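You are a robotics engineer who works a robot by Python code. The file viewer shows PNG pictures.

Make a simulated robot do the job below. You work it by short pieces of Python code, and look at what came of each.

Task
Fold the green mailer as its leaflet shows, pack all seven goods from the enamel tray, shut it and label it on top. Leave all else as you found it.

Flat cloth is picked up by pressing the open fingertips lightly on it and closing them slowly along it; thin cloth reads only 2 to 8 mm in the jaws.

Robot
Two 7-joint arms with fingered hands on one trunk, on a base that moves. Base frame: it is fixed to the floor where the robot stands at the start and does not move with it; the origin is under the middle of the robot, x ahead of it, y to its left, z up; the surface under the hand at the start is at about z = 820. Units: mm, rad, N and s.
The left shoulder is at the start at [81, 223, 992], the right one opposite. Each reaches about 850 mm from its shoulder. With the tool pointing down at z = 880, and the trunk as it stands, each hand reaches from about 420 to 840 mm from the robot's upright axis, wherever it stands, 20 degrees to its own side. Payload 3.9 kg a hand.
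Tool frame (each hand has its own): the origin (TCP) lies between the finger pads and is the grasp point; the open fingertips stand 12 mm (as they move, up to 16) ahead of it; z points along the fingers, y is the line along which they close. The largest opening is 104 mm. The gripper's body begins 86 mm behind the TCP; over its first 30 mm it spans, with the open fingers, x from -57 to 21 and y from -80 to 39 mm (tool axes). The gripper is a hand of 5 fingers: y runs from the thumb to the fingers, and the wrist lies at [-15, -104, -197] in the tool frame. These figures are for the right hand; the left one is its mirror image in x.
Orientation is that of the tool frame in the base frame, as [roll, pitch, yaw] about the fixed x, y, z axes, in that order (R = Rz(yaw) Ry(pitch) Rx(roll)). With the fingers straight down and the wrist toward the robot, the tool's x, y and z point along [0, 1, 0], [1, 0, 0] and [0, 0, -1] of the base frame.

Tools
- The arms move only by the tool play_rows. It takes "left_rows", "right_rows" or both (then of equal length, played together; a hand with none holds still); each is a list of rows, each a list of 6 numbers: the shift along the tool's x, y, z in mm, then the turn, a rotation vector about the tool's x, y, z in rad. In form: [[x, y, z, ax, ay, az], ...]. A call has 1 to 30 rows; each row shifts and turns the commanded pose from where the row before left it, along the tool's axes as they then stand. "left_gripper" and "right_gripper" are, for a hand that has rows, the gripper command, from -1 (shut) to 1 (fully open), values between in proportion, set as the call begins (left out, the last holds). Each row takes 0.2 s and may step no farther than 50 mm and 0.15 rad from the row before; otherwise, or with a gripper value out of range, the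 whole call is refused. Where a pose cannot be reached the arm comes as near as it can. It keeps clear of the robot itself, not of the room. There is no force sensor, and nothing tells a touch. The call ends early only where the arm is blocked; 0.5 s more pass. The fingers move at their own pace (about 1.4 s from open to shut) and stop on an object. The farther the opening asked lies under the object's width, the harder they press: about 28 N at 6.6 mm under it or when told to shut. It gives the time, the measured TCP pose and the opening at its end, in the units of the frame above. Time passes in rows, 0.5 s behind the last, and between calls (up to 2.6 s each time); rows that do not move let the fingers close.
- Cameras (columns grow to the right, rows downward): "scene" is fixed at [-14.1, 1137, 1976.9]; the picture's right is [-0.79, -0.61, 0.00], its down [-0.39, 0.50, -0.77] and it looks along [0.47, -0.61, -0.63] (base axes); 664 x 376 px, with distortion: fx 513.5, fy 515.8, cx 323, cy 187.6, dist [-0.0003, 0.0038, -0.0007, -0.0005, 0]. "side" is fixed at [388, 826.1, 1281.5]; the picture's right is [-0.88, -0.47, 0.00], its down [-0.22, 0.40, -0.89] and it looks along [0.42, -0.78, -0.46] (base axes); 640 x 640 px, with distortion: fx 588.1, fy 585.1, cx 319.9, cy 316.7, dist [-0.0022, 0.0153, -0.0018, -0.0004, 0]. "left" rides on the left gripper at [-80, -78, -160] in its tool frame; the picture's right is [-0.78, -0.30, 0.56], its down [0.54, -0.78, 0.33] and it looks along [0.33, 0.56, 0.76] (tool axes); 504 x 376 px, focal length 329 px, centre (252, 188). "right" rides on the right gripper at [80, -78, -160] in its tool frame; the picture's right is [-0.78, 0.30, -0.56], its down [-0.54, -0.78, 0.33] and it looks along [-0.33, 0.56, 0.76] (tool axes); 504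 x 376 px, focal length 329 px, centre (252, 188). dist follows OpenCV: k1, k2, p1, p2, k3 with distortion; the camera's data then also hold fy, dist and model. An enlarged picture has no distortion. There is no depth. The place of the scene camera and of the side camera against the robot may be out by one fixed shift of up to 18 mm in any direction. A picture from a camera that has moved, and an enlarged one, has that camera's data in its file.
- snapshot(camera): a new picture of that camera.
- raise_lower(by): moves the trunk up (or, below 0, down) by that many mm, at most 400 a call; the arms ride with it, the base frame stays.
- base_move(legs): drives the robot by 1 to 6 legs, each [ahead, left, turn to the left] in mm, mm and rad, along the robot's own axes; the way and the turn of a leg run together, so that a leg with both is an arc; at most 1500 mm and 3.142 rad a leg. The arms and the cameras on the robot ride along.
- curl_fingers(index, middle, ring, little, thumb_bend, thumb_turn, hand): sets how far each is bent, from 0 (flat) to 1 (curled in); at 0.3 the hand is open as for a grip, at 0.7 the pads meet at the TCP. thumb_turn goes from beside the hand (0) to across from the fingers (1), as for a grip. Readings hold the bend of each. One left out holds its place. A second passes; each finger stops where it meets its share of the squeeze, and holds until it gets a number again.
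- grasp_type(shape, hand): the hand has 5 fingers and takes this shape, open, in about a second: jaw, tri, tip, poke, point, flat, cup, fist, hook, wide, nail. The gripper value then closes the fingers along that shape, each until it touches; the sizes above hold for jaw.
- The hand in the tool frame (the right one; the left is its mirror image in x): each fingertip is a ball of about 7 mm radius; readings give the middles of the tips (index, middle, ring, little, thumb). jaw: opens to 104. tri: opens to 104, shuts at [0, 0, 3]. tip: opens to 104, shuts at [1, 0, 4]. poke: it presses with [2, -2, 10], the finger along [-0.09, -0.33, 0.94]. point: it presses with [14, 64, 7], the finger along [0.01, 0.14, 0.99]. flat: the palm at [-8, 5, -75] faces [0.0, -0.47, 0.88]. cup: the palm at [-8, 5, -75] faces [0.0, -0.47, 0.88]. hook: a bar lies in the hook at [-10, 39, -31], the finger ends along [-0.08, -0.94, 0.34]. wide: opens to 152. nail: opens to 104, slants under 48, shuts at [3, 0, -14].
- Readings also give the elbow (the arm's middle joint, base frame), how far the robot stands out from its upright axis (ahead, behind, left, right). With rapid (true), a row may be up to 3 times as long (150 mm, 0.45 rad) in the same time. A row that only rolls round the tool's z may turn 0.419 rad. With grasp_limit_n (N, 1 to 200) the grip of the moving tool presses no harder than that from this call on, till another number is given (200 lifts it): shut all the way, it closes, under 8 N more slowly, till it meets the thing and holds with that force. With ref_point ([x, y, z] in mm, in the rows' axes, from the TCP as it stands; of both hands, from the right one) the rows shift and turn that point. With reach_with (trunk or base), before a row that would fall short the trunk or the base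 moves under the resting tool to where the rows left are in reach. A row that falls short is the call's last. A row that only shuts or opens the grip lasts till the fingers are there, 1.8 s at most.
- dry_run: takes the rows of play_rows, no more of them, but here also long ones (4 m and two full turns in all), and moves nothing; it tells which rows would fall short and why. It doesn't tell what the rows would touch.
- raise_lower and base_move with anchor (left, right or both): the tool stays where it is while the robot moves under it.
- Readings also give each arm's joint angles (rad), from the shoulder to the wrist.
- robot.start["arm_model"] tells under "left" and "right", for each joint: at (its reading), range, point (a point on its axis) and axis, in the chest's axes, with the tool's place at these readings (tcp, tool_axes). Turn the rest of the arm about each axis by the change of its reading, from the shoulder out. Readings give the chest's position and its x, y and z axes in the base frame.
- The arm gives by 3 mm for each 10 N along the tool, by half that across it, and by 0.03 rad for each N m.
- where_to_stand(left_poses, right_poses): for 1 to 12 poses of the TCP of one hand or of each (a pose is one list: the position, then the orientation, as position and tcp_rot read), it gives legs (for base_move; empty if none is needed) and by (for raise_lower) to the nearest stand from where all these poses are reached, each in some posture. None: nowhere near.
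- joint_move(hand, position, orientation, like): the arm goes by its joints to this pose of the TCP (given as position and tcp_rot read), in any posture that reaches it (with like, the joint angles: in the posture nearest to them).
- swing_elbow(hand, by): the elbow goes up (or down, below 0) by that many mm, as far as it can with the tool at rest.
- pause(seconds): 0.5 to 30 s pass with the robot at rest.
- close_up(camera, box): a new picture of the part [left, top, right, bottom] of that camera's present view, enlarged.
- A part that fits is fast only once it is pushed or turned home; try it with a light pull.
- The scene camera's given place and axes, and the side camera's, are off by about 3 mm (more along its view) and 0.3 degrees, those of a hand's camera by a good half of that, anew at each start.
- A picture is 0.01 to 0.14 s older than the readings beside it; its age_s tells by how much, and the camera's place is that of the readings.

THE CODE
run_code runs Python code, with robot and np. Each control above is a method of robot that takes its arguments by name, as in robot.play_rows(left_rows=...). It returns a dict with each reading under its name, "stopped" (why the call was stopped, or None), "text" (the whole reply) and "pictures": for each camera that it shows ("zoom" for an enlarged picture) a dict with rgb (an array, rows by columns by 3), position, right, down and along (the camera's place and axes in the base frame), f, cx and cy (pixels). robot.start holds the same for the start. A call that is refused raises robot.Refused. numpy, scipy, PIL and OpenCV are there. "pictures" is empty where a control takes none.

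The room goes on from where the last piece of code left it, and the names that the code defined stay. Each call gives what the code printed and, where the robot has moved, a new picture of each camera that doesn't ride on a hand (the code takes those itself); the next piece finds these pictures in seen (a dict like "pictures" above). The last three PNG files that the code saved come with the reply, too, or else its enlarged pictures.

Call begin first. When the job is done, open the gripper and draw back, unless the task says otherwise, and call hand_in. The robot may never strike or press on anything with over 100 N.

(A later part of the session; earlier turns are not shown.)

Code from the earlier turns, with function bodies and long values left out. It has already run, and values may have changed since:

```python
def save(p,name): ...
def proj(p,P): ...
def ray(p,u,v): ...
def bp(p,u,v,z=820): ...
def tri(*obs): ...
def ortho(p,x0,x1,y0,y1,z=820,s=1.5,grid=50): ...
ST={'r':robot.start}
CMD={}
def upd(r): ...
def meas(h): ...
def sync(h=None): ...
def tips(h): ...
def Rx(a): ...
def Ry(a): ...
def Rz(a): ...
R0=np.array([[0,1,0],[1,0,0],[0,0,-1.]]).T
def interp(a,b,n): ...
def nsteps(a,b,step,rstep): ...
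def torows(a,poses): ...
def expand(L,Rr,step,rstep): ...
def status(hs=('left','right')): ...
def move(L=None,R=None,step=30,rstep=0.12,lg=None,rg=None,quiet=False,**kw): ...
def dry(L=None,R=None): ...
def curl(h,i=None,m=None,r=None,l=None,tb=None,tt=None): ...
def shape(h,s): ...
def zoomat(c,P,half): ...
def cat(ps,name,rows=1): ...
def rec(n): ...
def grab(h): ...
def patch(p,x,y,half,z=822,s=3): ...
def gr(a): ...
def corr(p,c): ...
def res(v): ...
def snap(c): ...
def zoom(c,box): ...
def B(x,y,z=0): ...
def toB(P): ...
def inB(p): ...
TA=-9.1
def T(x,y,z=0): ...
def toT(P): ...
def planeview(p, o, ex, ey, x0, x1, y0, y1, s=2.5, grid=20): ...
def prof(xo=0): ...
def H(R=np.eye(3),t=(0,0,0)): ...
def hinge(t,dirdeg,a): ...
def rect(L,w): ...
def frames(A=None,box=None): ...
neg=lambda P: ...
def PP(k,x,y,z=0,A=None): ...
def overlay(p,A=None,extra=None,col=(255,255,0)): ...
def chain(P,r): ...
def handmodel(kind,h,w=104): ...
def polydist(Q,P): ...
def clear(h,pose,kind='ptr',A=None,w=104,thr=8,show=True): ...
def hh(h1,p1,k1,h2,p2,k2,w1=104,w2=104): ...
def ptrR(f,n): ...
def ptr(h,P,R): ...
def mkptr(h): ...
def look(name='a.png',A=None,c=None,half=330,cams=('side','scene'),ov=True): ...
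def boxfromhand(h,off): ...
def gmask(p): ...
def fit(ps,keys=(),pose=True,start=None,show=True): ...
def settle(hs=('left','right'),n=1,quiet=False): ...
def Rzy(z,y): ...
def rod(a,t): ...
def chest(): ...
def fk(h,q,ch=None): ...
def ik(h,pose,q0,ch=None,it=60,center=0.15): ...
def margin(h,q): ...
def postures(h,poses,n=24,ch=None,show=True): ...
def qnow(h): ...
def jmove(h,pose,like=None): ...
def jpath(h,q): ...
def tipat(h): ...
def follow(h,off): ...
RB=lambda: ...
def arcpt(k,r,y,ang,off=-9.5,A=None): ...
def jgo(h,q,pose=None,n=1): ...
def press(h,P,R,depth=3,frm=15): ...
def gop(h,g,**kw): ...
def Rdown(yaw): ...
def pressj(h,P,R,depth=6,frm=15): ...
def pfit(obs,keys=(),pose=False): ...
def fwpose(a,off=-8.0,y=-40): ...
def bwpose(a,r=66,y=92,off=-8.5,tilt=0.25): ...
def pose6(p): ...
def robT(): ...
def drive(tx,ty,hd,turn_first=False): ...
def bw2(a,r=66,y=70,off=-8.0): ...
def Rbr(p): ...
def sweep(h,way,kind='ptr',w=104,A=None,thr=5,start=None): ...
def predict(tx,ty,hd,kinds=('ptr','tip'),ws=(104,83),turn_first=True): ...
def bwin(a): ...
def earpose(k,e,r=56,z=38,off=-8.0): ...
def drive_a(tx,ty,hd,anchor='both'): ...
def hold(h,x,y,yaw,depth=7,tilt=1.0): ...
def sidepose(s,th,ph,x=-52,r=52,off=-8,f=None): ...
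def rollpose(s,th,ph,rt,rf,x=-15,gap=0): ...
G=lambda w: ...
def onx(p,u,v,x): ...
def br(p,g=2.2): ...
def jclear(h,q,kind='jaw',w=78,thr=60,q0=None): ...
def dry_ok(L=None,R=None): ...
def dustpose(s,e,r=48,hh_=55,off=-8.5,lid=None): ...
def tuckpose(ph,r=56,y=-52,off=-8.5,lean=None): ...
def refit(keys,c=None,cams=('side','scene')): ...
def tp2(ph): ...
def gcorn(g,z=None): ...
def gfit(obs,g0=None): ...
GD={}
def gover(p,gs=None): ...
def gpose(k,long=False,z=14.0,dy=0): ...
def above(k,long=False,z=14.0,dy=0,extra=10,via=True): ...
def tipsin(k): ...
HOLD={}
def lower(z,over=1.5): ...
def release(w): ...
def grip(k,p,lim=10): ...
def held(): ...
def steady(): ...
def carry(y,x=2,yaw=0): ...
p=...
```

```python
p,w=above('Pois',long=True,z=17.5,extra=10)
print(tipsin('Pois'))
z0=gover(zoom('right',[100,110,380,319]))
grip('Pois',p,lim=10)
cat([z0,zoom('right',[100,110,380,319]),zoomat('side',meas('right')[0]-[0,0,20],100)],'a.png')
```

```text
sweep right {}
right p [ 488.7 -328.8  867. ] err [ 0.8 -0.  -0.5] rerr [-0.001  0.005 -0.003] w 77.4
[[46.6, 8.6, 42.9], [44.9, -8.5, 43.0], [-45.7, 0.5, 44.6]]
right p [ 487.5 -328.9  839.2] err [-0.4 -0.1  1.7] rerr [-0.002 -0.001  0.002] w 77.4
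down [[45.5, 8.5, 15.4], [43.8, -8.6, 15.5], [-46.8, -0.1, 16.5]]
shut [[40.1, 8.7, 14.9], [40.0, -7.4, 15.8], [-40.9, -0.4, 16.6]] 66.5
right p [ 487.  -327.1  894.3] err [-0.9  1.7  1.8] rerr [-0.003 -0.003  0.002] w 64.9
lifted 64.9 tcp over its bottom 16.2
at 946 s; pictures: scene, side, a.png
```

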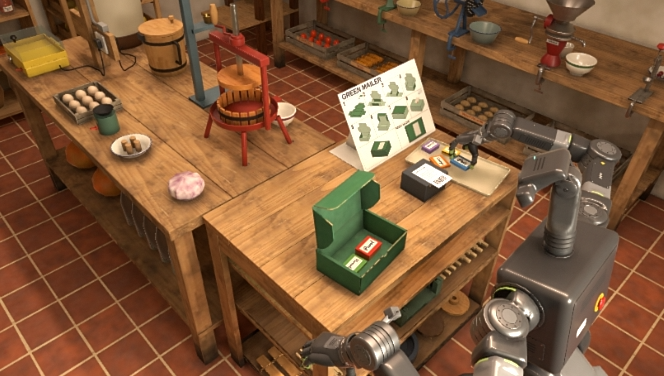

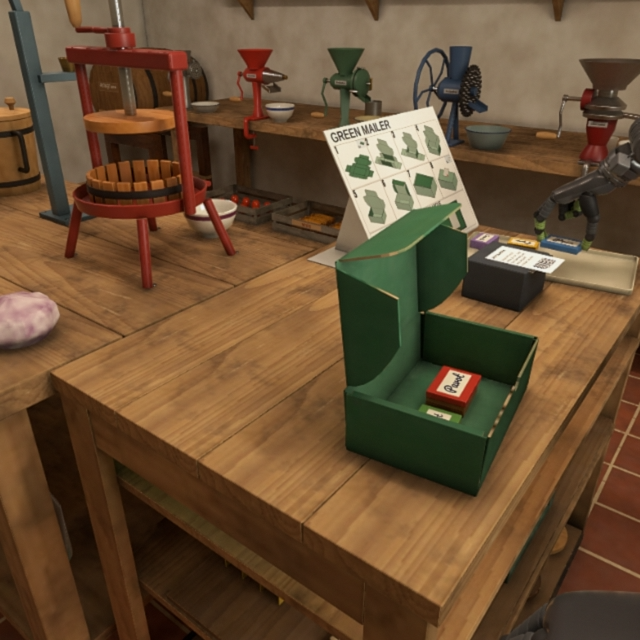

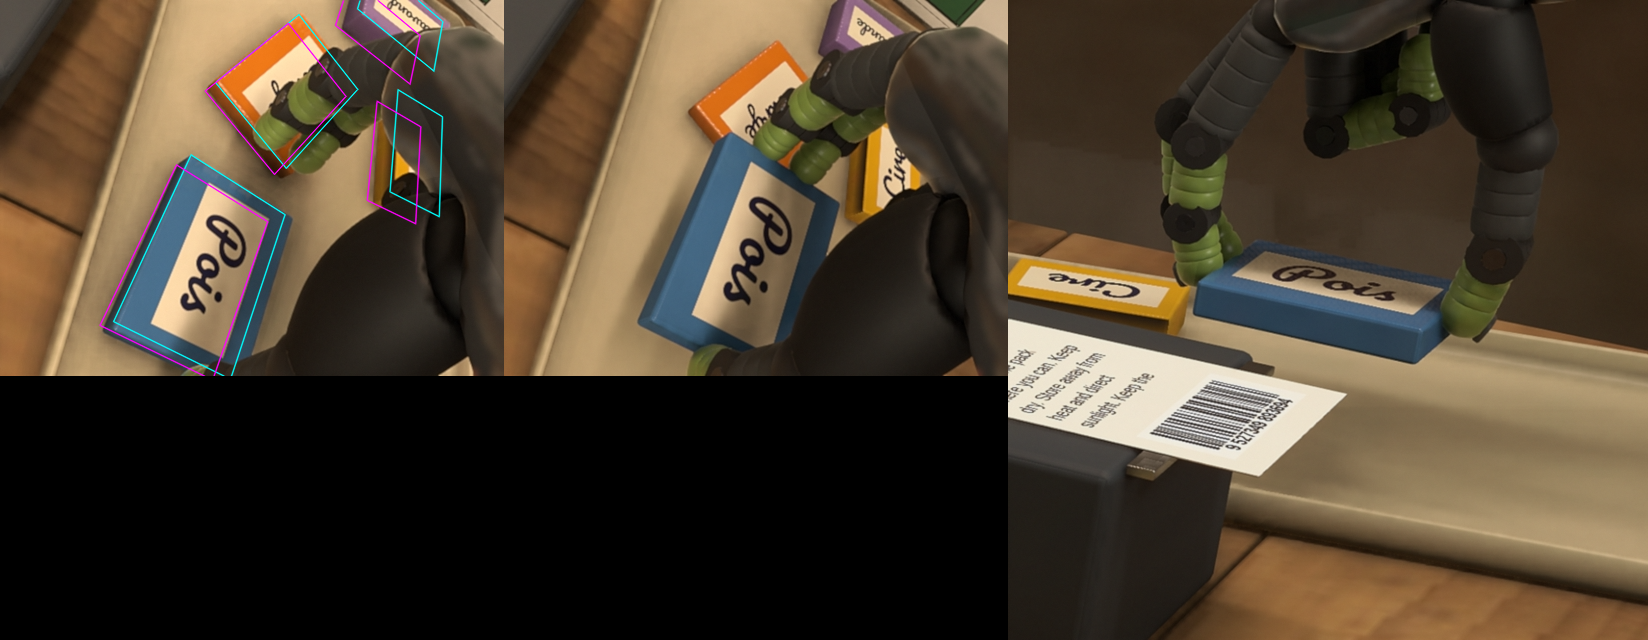

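```python
if steady() and carry(38,x=2):
    lower(HOLD['z']+1.4+11)
    release(66);del GD['Pois']
    move(R=[(T(10,-600,160),Rz(TA)@R0)],step=35,quiet=True)
    p,w=above('Courge',long=True,z=16,extra=10)
    print(tipsin('Courge'))
cat([gover(zoom('right',[100,110,380,319])),gover(zoomat('scene',T(*GD['Courge'][:2],20),90)),zoomat('scene',B(0,0,20),110)],'a.png')
```

```text
width 64.9 64.9
sweep right {}
right p [545.7 258.2 906.2] err [ 0.3 -1.7  1.2] rerr [ 0.003 -0.001 -0.001] w 64.8
32.6 [ 3.5 40.2 33.8]
29.6 [ 4.7 39.2 31.2]
27.1 [ 3.4 38.7 29.5]
sweep right {}
right p [ 581.8 -355.9  866.2] err [1.5 0.3 0.2] rerr [-0.006  0.006 -0.006] w 77.5
[[47.5, 10.7, 42.3], [47.1, -7.3, 42.7], [-46.6, 1.7, 43.1]]
at 974 s; pictures: scene, side, a.png
```

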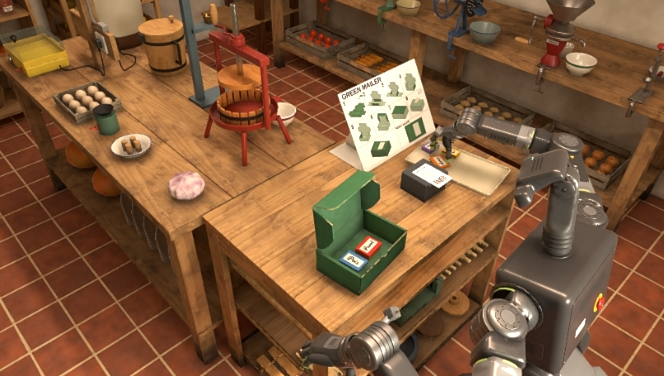

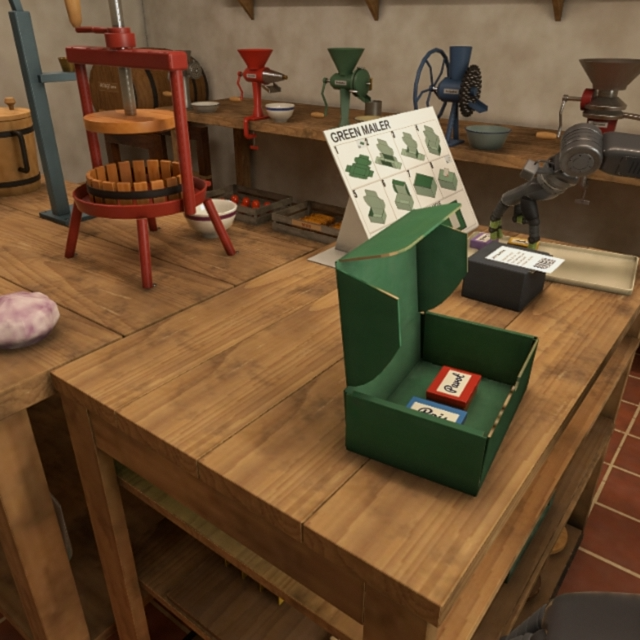

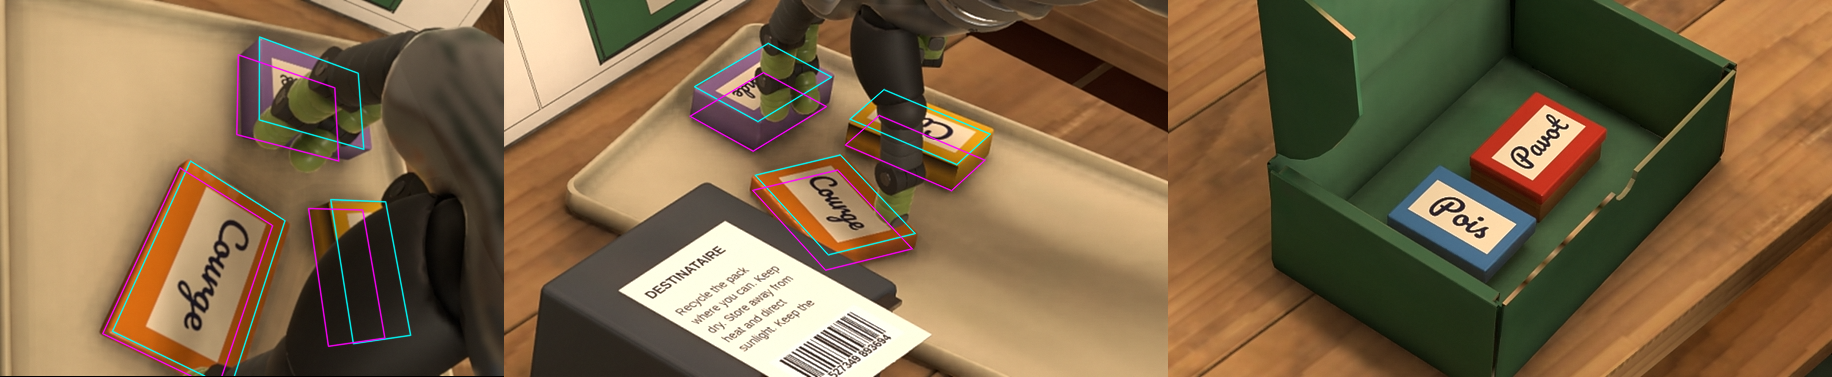

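```python
p,w,yaw=gpose('Courge',True,z=15)
grip('Courge',p,lim=8);held()
```

```text
right p [ 578.7 -355.1  835.7] err [-1.6  1.1  0.7] rerr [-0.003 -0.005 -0.   ] w 77.4
down [[44.4, 10.0, 12.3], [44.1, -8.0, 12.5], [-49.6, 0.5, 12.2]]
shut [[39.8, 9.2, 11.6], [39.1, -8.4, 12.5], [-43.8, 0.1, 12.5]] 67.1
right p [ 578.8 -357.9  890.8] err [-1.5 -1.7  0.8] rerr [ 0.004 -0.002  0.002] w 64.3
lifted 64.3 tcp over its bottom 12.6
at 980 s; pictures: scene, side, a.png
```

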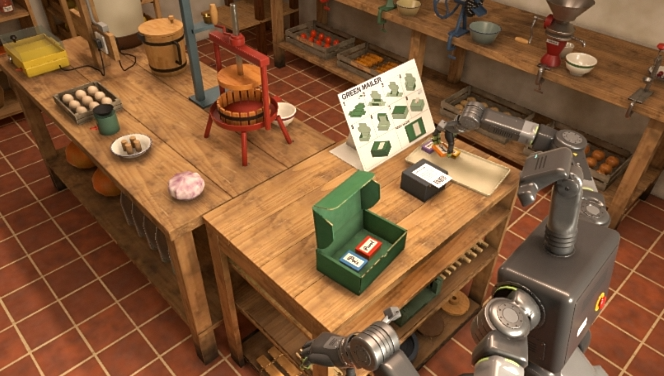

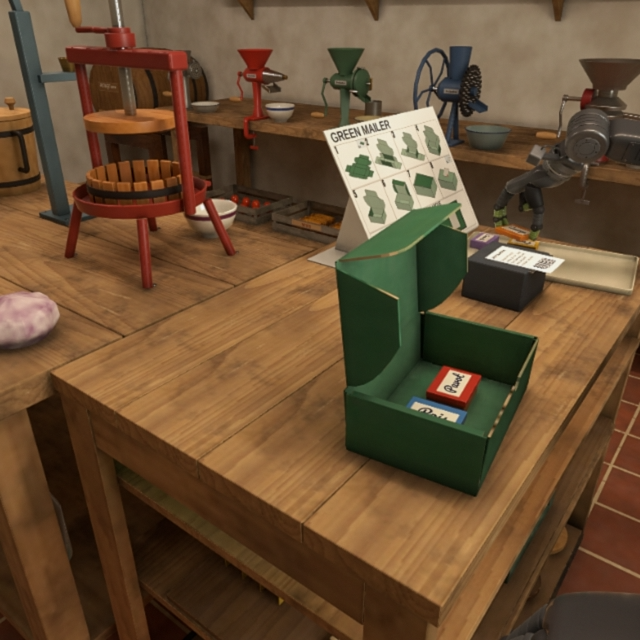

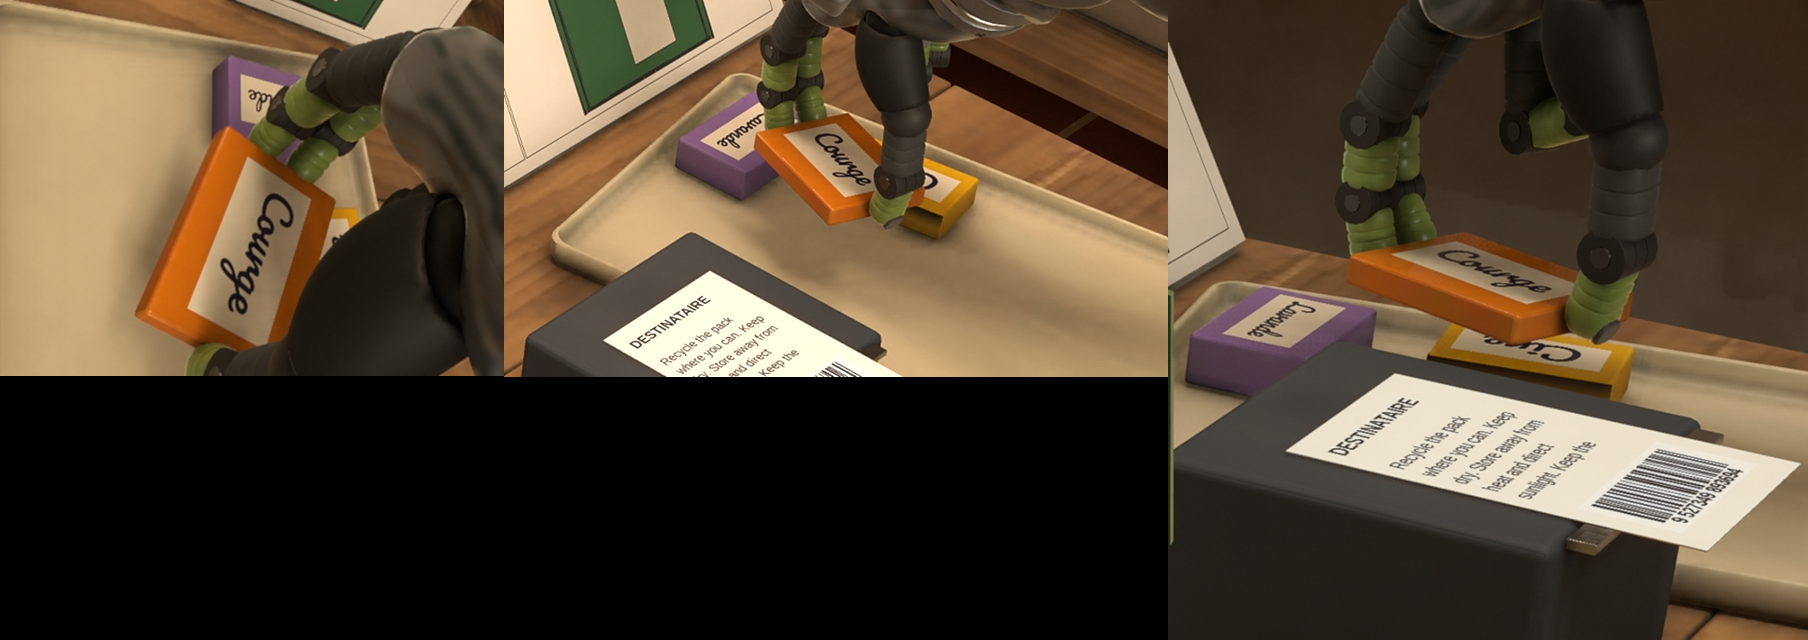

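```python
if steady() and carry(38,x=3):
    lower(HOLD['z']+26.5)
    release(66);del GD['Courge']
    move(R=[(T(10,-600,160),Rz(TA)@R0)],step=35,quiet=True)
    p,w=above('Cire',long=True,z=18,extra=10,dy=-1)
    print(tipsin('Cire'))
cat([gover(zoom('right',[100,110,380,319])),gover(zoomat('scene',T(*GD['Cire'][:2],20),90)),zoomat('scene',B(0,0,20),110)],'a.png')
```

```text
width 64.3 64.3
sweep right {}
right p [545.5 260.6 905.6] err [-0.9  0.7  0.6] rerr [ 0.006  0.005 -0.   ] w 64.1
43.1 [ 2.6 36.6 42.1]
40.1 [ 2.6 36.1 39.5]
37.6 [ 1.8 38.9 37.5]
sweep right {}
right p [ 571.3 -429.5  867.8] err [-1.3  1.6 -0.2] rerr [-0.001 -0.007  0.001] w 68.6
[[38.2, 9.4, 44.6], [39.1, -8.0, 43.8], [-44.8, 1.4, 44.5]]
at 1008 s; pictures: scene, side, a.png
```

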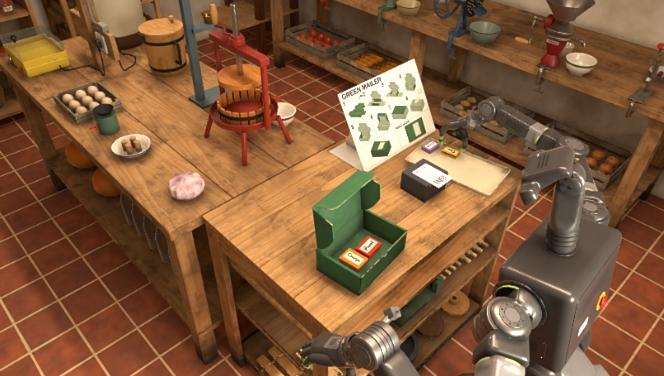

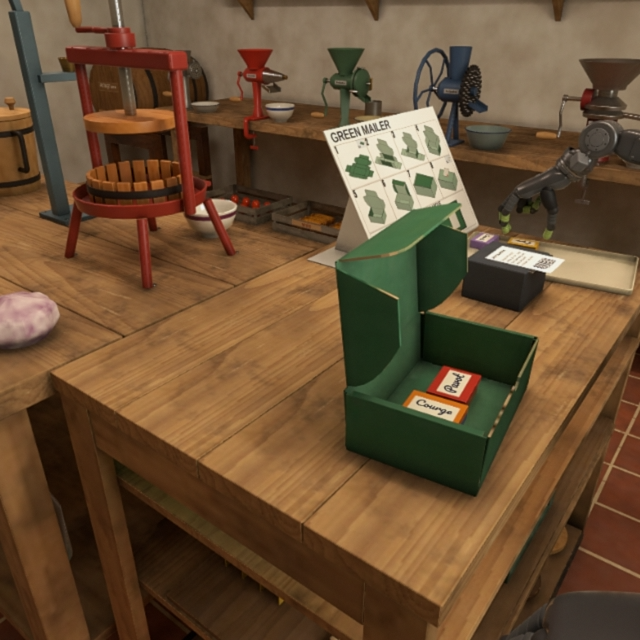

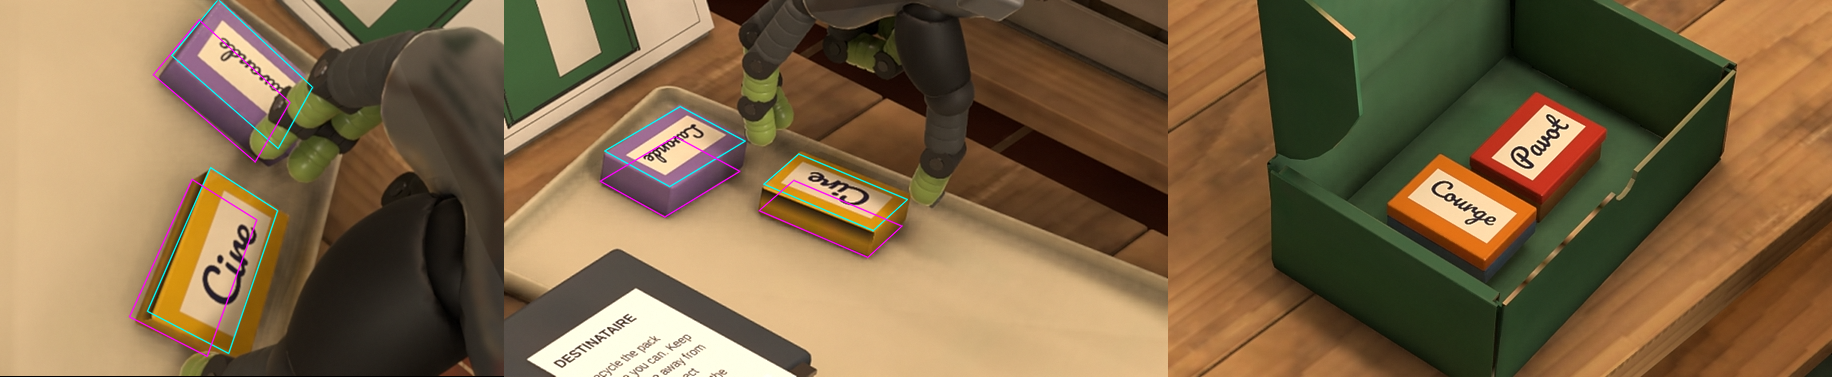

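```python
GD['Cire'][1]-=2
p,w,yaw=gpose('Cire',True,z=17.5,dy=0)
grip('Cire',p,lim=10);held()
```

```text
right p [ 575.  -433.1  839.2] err [1.7 0.1 1.7] rerr [ 0.001 -0.005  0.001] w 69.0
down [[42.3, 8.0, 15.9], [43.1, -9.4, 15.1], [-40.7, -0.0, 16.0]]
shut [[36.5, 9.7, 12.3], [36.6, -8.3, 11.7], [-33.9, 0.8, 13.2]] 55.2
right p [ 575.9 -432.1  890.2] err [ 2.6  1.1 -2.3] rerr [ 0.003  0.005 -0.001] w 53.6
lifted 53.6 tcp over its bottom 13.5
at 1014 s; pictures: scene, side, a.png
```

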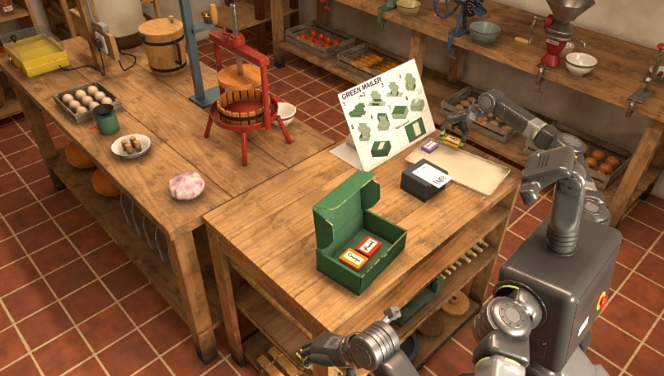

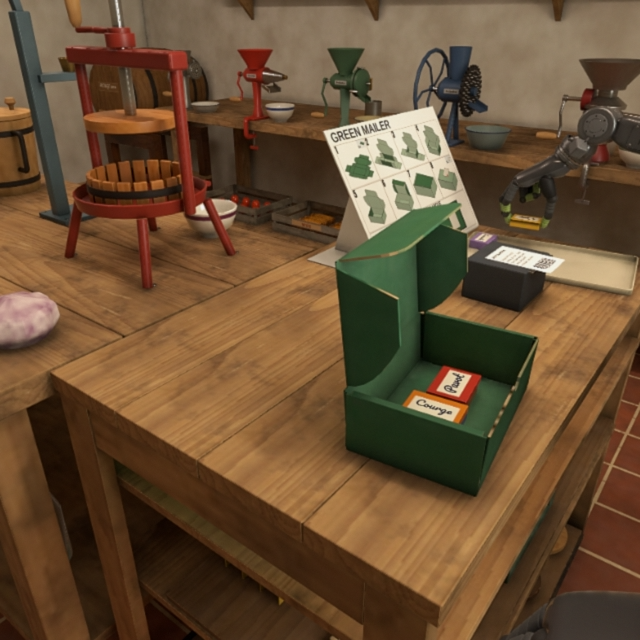

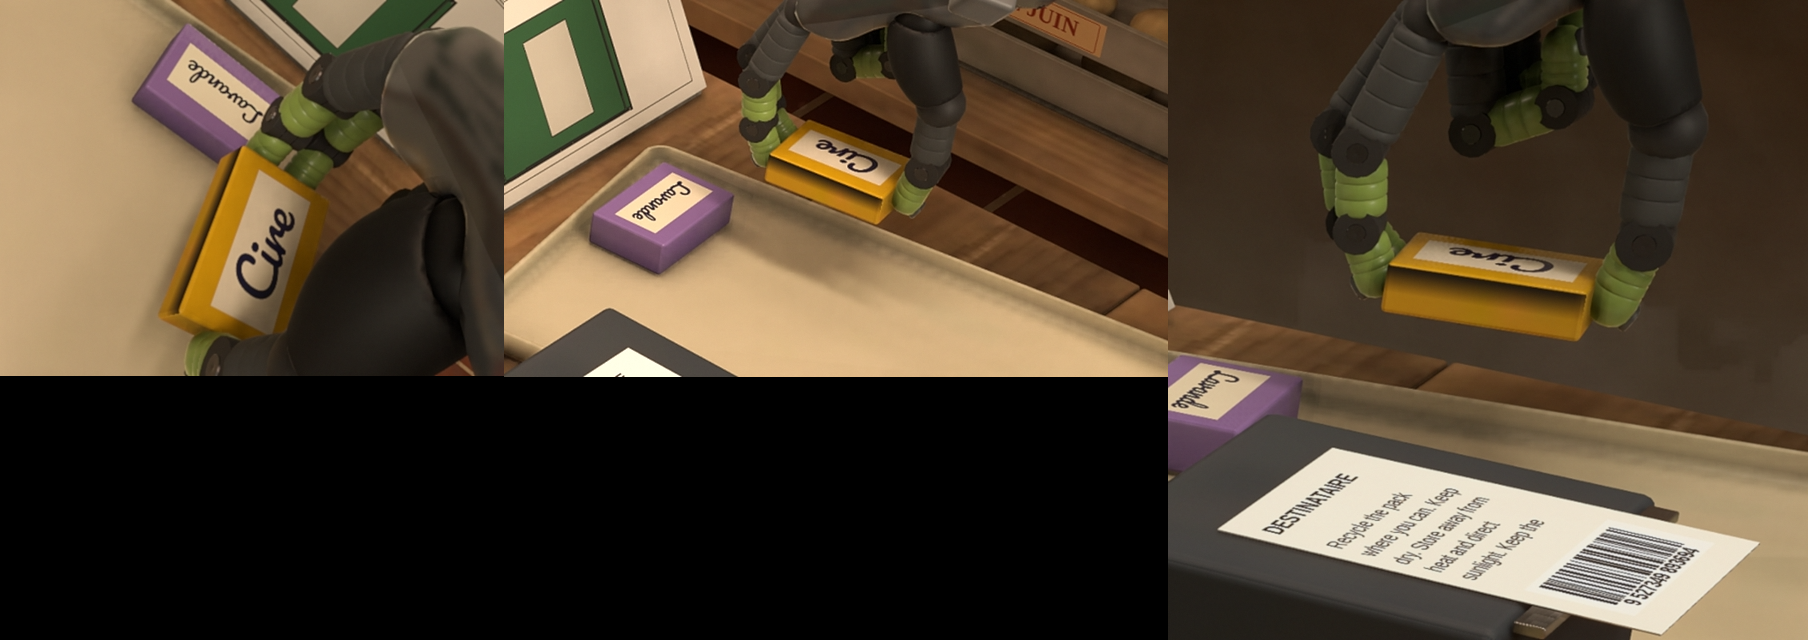

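```python
def lower(z,over=5):
    p,Rr=CMD['right'];b=toB(p)
    move(R=[(B(b[0],b[1],z+8),Rr)],step=12,quiet=True);settle('right',quiet=True)
    for zz in np.arange(z+3,z-over-.1,-2):
        move(R=[(B(b[0],b[1],zz),Rr)],step=3,quiet=True);m=toB(meas('right')[0]);print(round(zz,1),m.round(1))
        if m[2]-zz>2.2: break
if steady() and carry(38,x=3):
    lower(HOLD['z']+35)
    release(56);del GD['Cire']
    move(R=[(T(10,-600,160),Rz(TA)@R0)],step=35,quiet=True)
    p,w,yaw=gpose('Lavande',z=60,dy=-15)
    if dry_ok(R=[(p[0]+[0,0,70],p[1]),p]):
        move(R=[(p[0]+[0,0,70],p[1]),p],rg=G(50),step=30);settle('right')
h1=zoom('right',[120,100,320,249]);s1=zoomat('scene',T(*GD['Lavande'][:2],20),70)
cat([gover(h1),gover(s1),zoomat('scene',B(0,0,20),110)],'a.png')
```

```text
width 53.6 53.6
sweep right {}
right p [546.  260.2 906.5] err [-0.4  0.3  1.5] rerr [ 0.002  0.003 -0.002] w 53.8
51.5 [ 4.7 38.4 50.7]
49.5 [ 5.1 39.  49.9]
47.5 [ 4.8 37.  49.2]
45.5 [ 4.9 37.5 49.3]
right p [ 636.4 -417.6  877.2] err [-1.  -4.9 -2.8] rerr [-0.003  0.001  0.005] w 49.8
right p [ 637.4 -410.7  882.1] err [-0.   2.   2.1] rerr [ 0.004 -0.003 -0.005] w 49.8
at 1043 s; pictures: scene, side, a.png
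```

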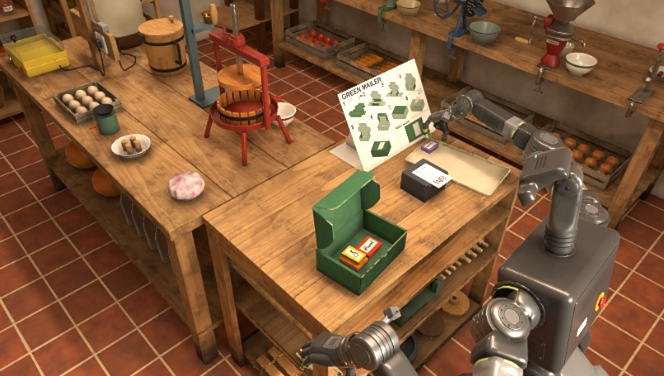

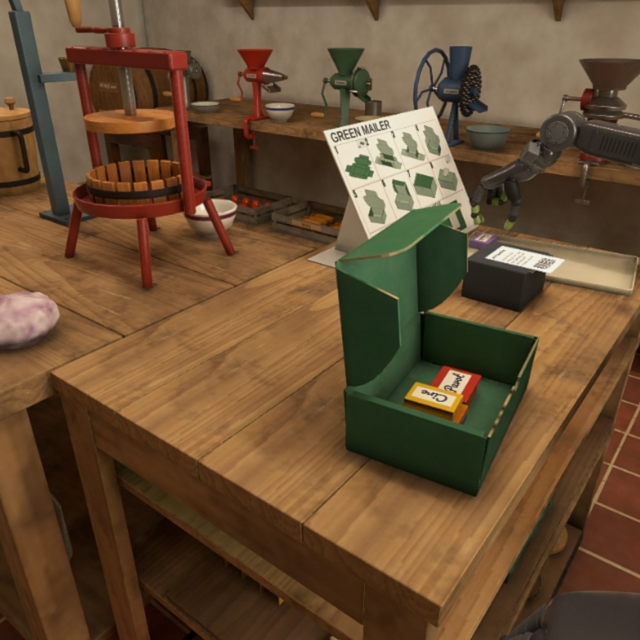

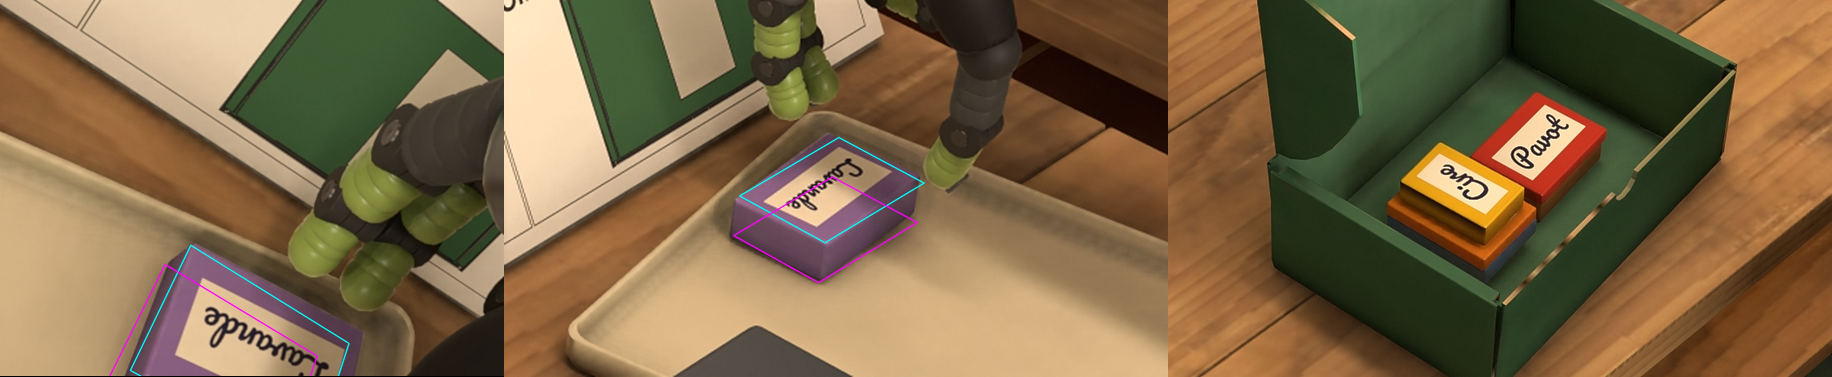

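```python
h1=zoom('right',[130,160,310,294]);s2=zoomat('side',T(*GD['Lavande'][:2],20),110)
cat([h1,s1,s2],'a.png')
```

```text
at 1043 s; pictures: a.png
```

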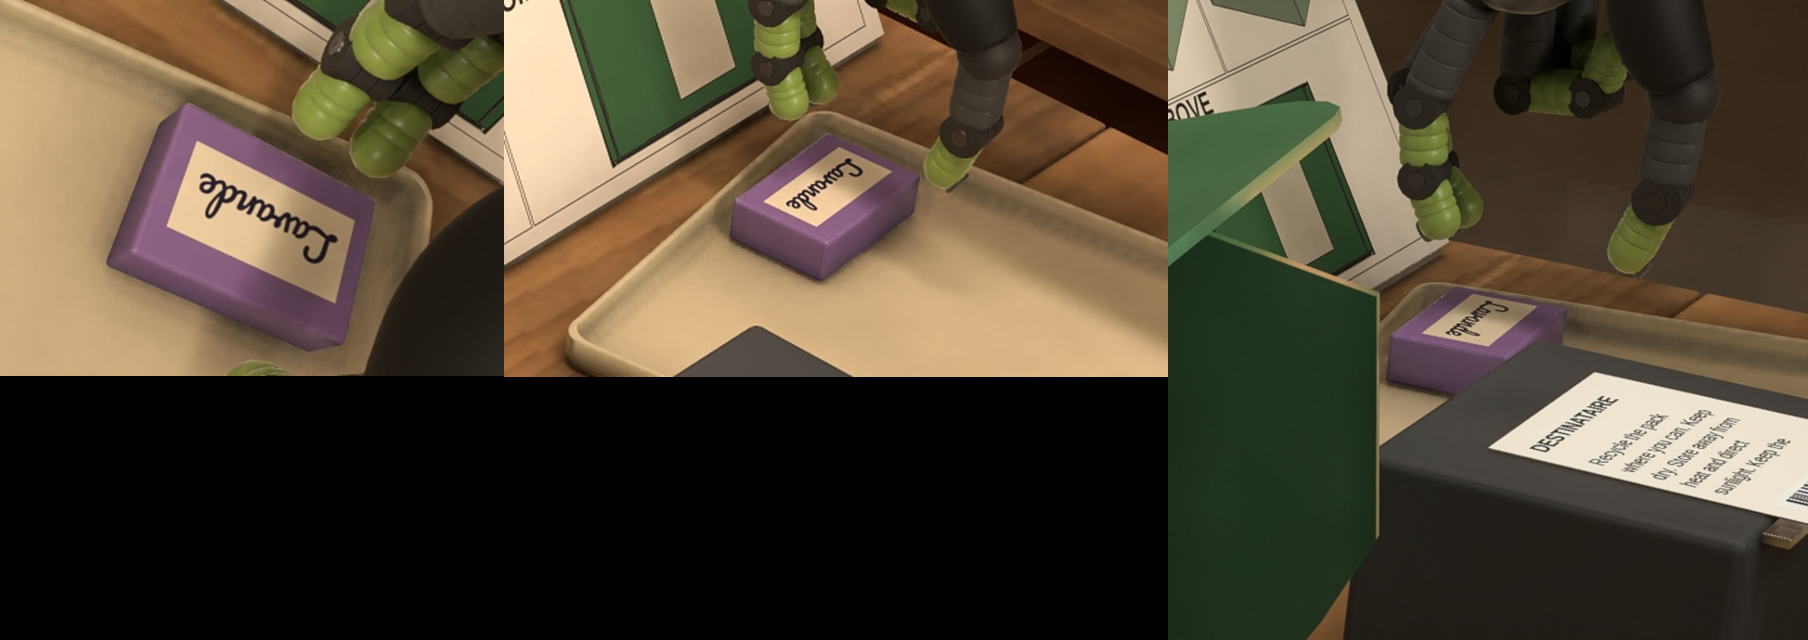

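```python
g,e=gfit([(h1,[(187,101),(376,202),(343,343),(128,250)]),(s1,[(828-504,133),(920-504,176),(826-504,242),(734-504,201)]),(s2,[(1455-1168,289),(1567-1168,309),(1392-1168,336)])],GD['Lavande'])
print(g.round(1),e);GD['Lavande']=g
x,y,a,L,W,h=g
for p_,u,v,z in [(h1,100,32,11),(h1,250,103,11),(s1,640-504,265,11),(s1,760-504,156,11),(s1,900-504,140,11),(h1,240,5,0),(h1,490,190,0),(s1,540-504,245,0),(s1,880-504,38,0)]:
    t=toT(bp(p_,u,v,820+z));print(t.round(),((t-[x,y,0])@Rz(a)).round(1))
```

```text
[ 336.4 -859.3  -86.9   62.2   41.4   16. ] 1.582820761802515
[ 363. -800.   11.] [-57.3  30.1  11. ]
[ 368. -845.   11.] [-12.1  32.7  11. ]
[ 357. -775.   11.] [-83.6  24.8  11. ]
[ 370. -863.   11.] [ 5.5 33.8 11. ]
[ 341. -910.   11.] [51.   1.5 11. ]
[ 403. -835.    0.] [-20.9  67.9   0. ]
[ 395. -940.    0.] [84.2 53.9  0. ]
[ 399. -770.    0.] [-85.3  67.6   0. ]
[ 398. -976.    0.] [120.3  55.4   0. ]
at 1043 s; pictures: none, as the robot has not moved
```

```python
GD['Lavande'][5]=18
p,w,yaw=gpose('Lavande',z=26)
if dry_ok(R=[(p[0]+[0,0,14],p[1]),p]):
    move(R=[(p[0]+[0,0,14],p[1])],rg=G(w+9),step=8,quiet=True);settle('right',n=2)
    move(R=[p],step=4);print(tipsin('Lavande'))
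    gop('right',-1,grasp_limit_n=6);print(tipsin('Lavande'),ST['r']['right_gripper_width'])
    d=-18*p[1][:,1]
    move(R=[(p[0]+d,p[1])],step=4);print(ST['r']['right_gripper_width'])
    gop('right',G(w+11))
    GD['Lavande'][:2]+=(d@Rz(TA))[:2]
cat([gover(zoom('right',[100,110,380,319])),gover(zoomat('scene',T(*GD['Lavande'][:2],20),70))],'a.png')
```

```text
right p [ 656.4 -420.5  860.8] err [0.4 0.6 0.8] rerr [0.002 0.    0.01 ] w 49.8
right p [ 655.4 -422.3  847.5] err [-0.6 -1.2  1.5] rerr [0.002 0.    0.01 ] w 49.8
[[-8.3, 32.2, 23.2], [9.0, 31.7, 23.6], [1.6, -33.9, 24.7]]
[[-10.2, 25.8, 25.3], [8.2, 25.8, 25.0], [1.0, -26.2, 25.3]] 36.7
right p [ 638.8 -419.5  850. ] err [ 0.8 -0.3  4. ] rerr [ 0.002 -0.004  0.009] w 36.7
36.7
at 1051 s; pictures: scene, side, a.png
```

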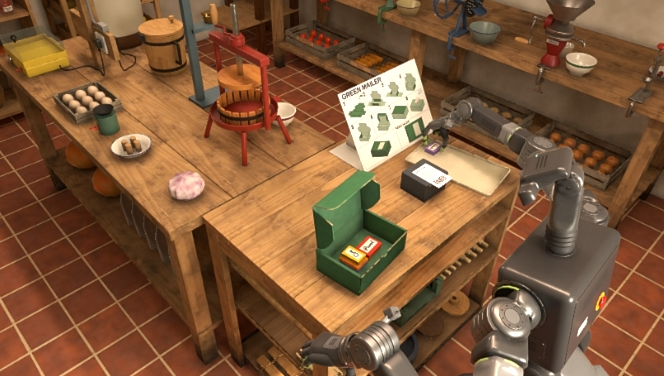

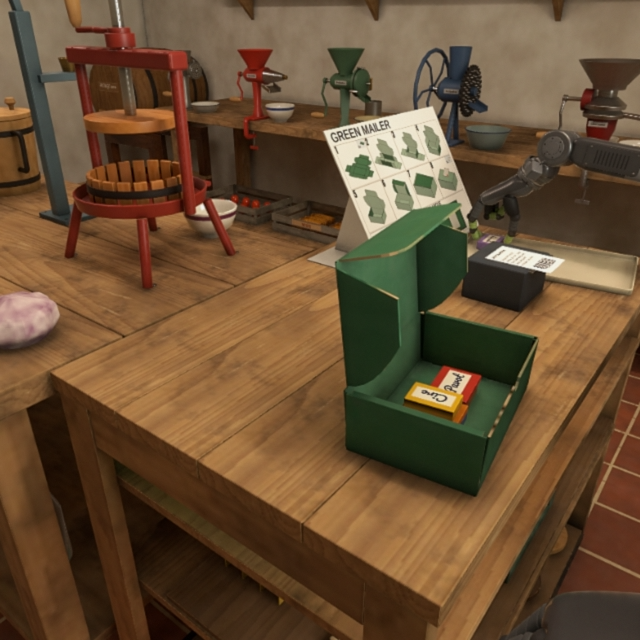

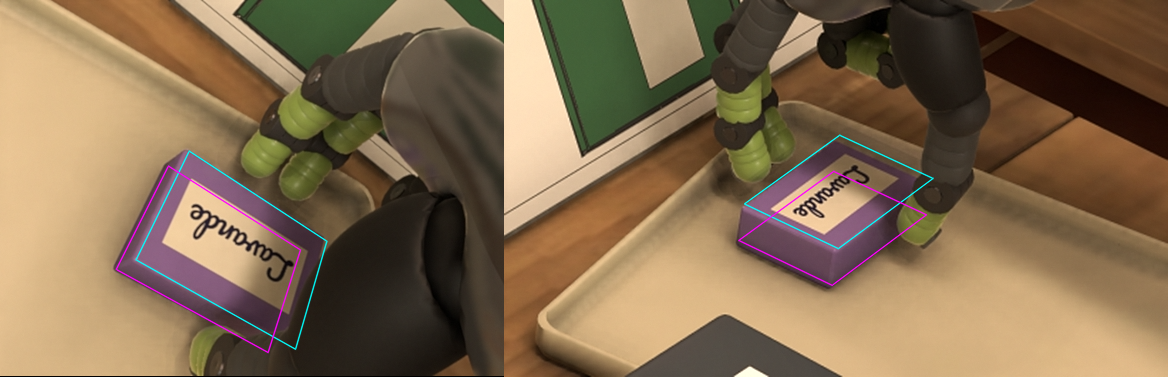

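```python
p,w,yaw=gpose('Lavande',z=18)
grip('Lavande',p,lim=10)
z0=zoom('right',[100,110,380,319])
if 33<ST['r']['right_gripper_width']<44 and steady() and carry(-36,x=3):
    lower(HOLD['z']+1.4+17.5+9.5)
    release(40)
    move(R=[(T(-40,-560,200),Rz(TA)@R0)],step=35,quiet=True)
cat([z0,zoomat('scene',B(0,0,20),110),zoomat('scene',T(190,-830,10),140)],'a.png')
```

```text
right p [ 639.3 -419.1  837.7] err [ 1.3  0.1 -0.3] rerr [ 0.001  0.001 -0.   ] w 52.0
down [[-9.6, 33.5, 13.8], [8.1, 34.7, 13.1], [-0.2, -32.2, 15.5]]
shut [[-9.3, 26.7, 14.0], [8.5, 26.0, 13.5], [-0.5, -26.4, 15.2]] 36.3
right p [ 639.3 -418.1  893.1] err [1.3 1.1 0.1] rerr [ 0.001  0.    -0.   ] w 34.9
lifted 34.9 tcp over its bottom 14.9
width 34.9 34.8
sweep right {('fist', 'leaflet'): (4, 0), ('index', 'leaflet'): (7, 0)}
at 1057 s; pictures: scene, side, a.png
```

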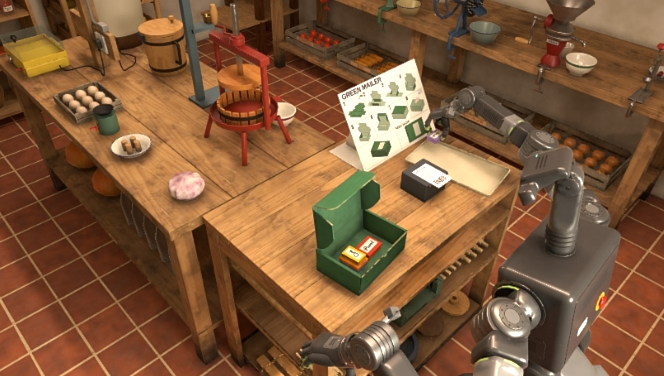

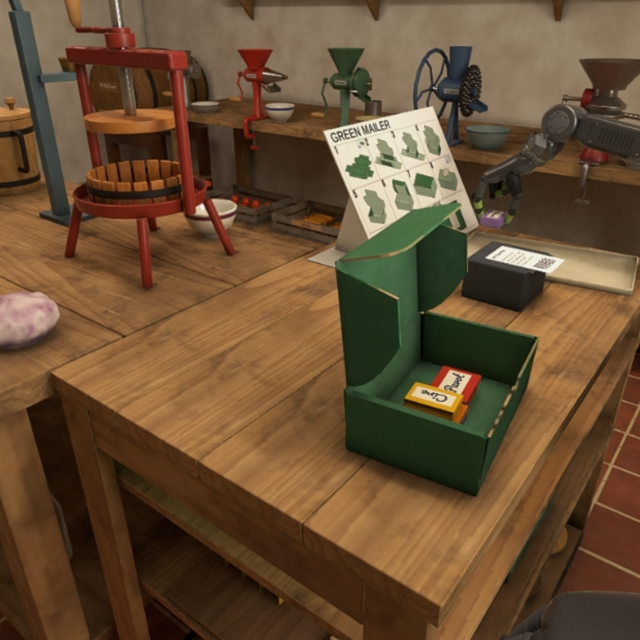

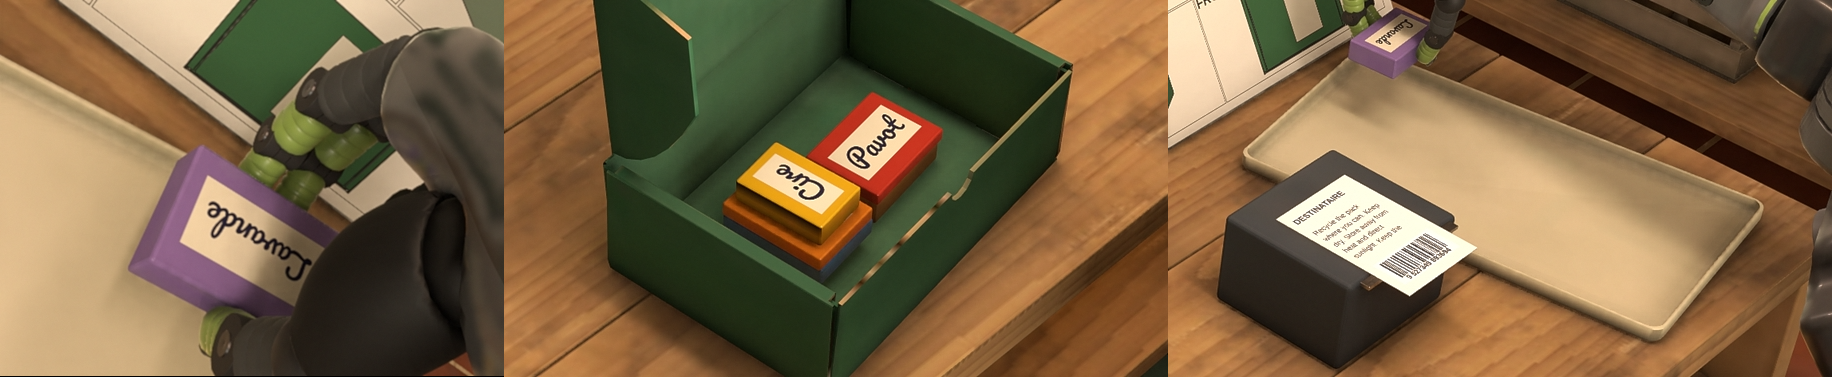

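```python
p,Rr=CMD['right'];move(R=[(p+Rz(TA)@[-50,0,20],Rr)],step=15)
if carry(-36,x=3):
    lower(HOLD['z']+1.4+17.5+9.5)
    release(40)
    move(R=[(T(-40,-560,200),Rz(TA)@R0)],step=35,quiet=True)
cat([zoomat('scene',B(0,0,20),110),zoomat('side',B(0,0,50),130),zoomat('scene',T(190,-830,10),140)],'a.png')
```

```text
right p [ 589.  -409.5  913. ] err [0.3 1.8 0. ] rerr [ 0.001  0.    -0.   ] w 34.8
sweep right {}
right p [546.4 187.  905.9] err [1.8 1.1 0.9] rerr [0.    0.002 0.004] w 35.0
46.3 [  2.3 -37.5  47. ]
44.3 [  2.4 -36.7  43.6]
42.3 [  2.3 -36.   42.9]
40.3 [  2.1 -36.1  42.4]
38.3 [  1.6 -35.4  41.4]
at 1079 s; pictures: scene, side, a.png
```

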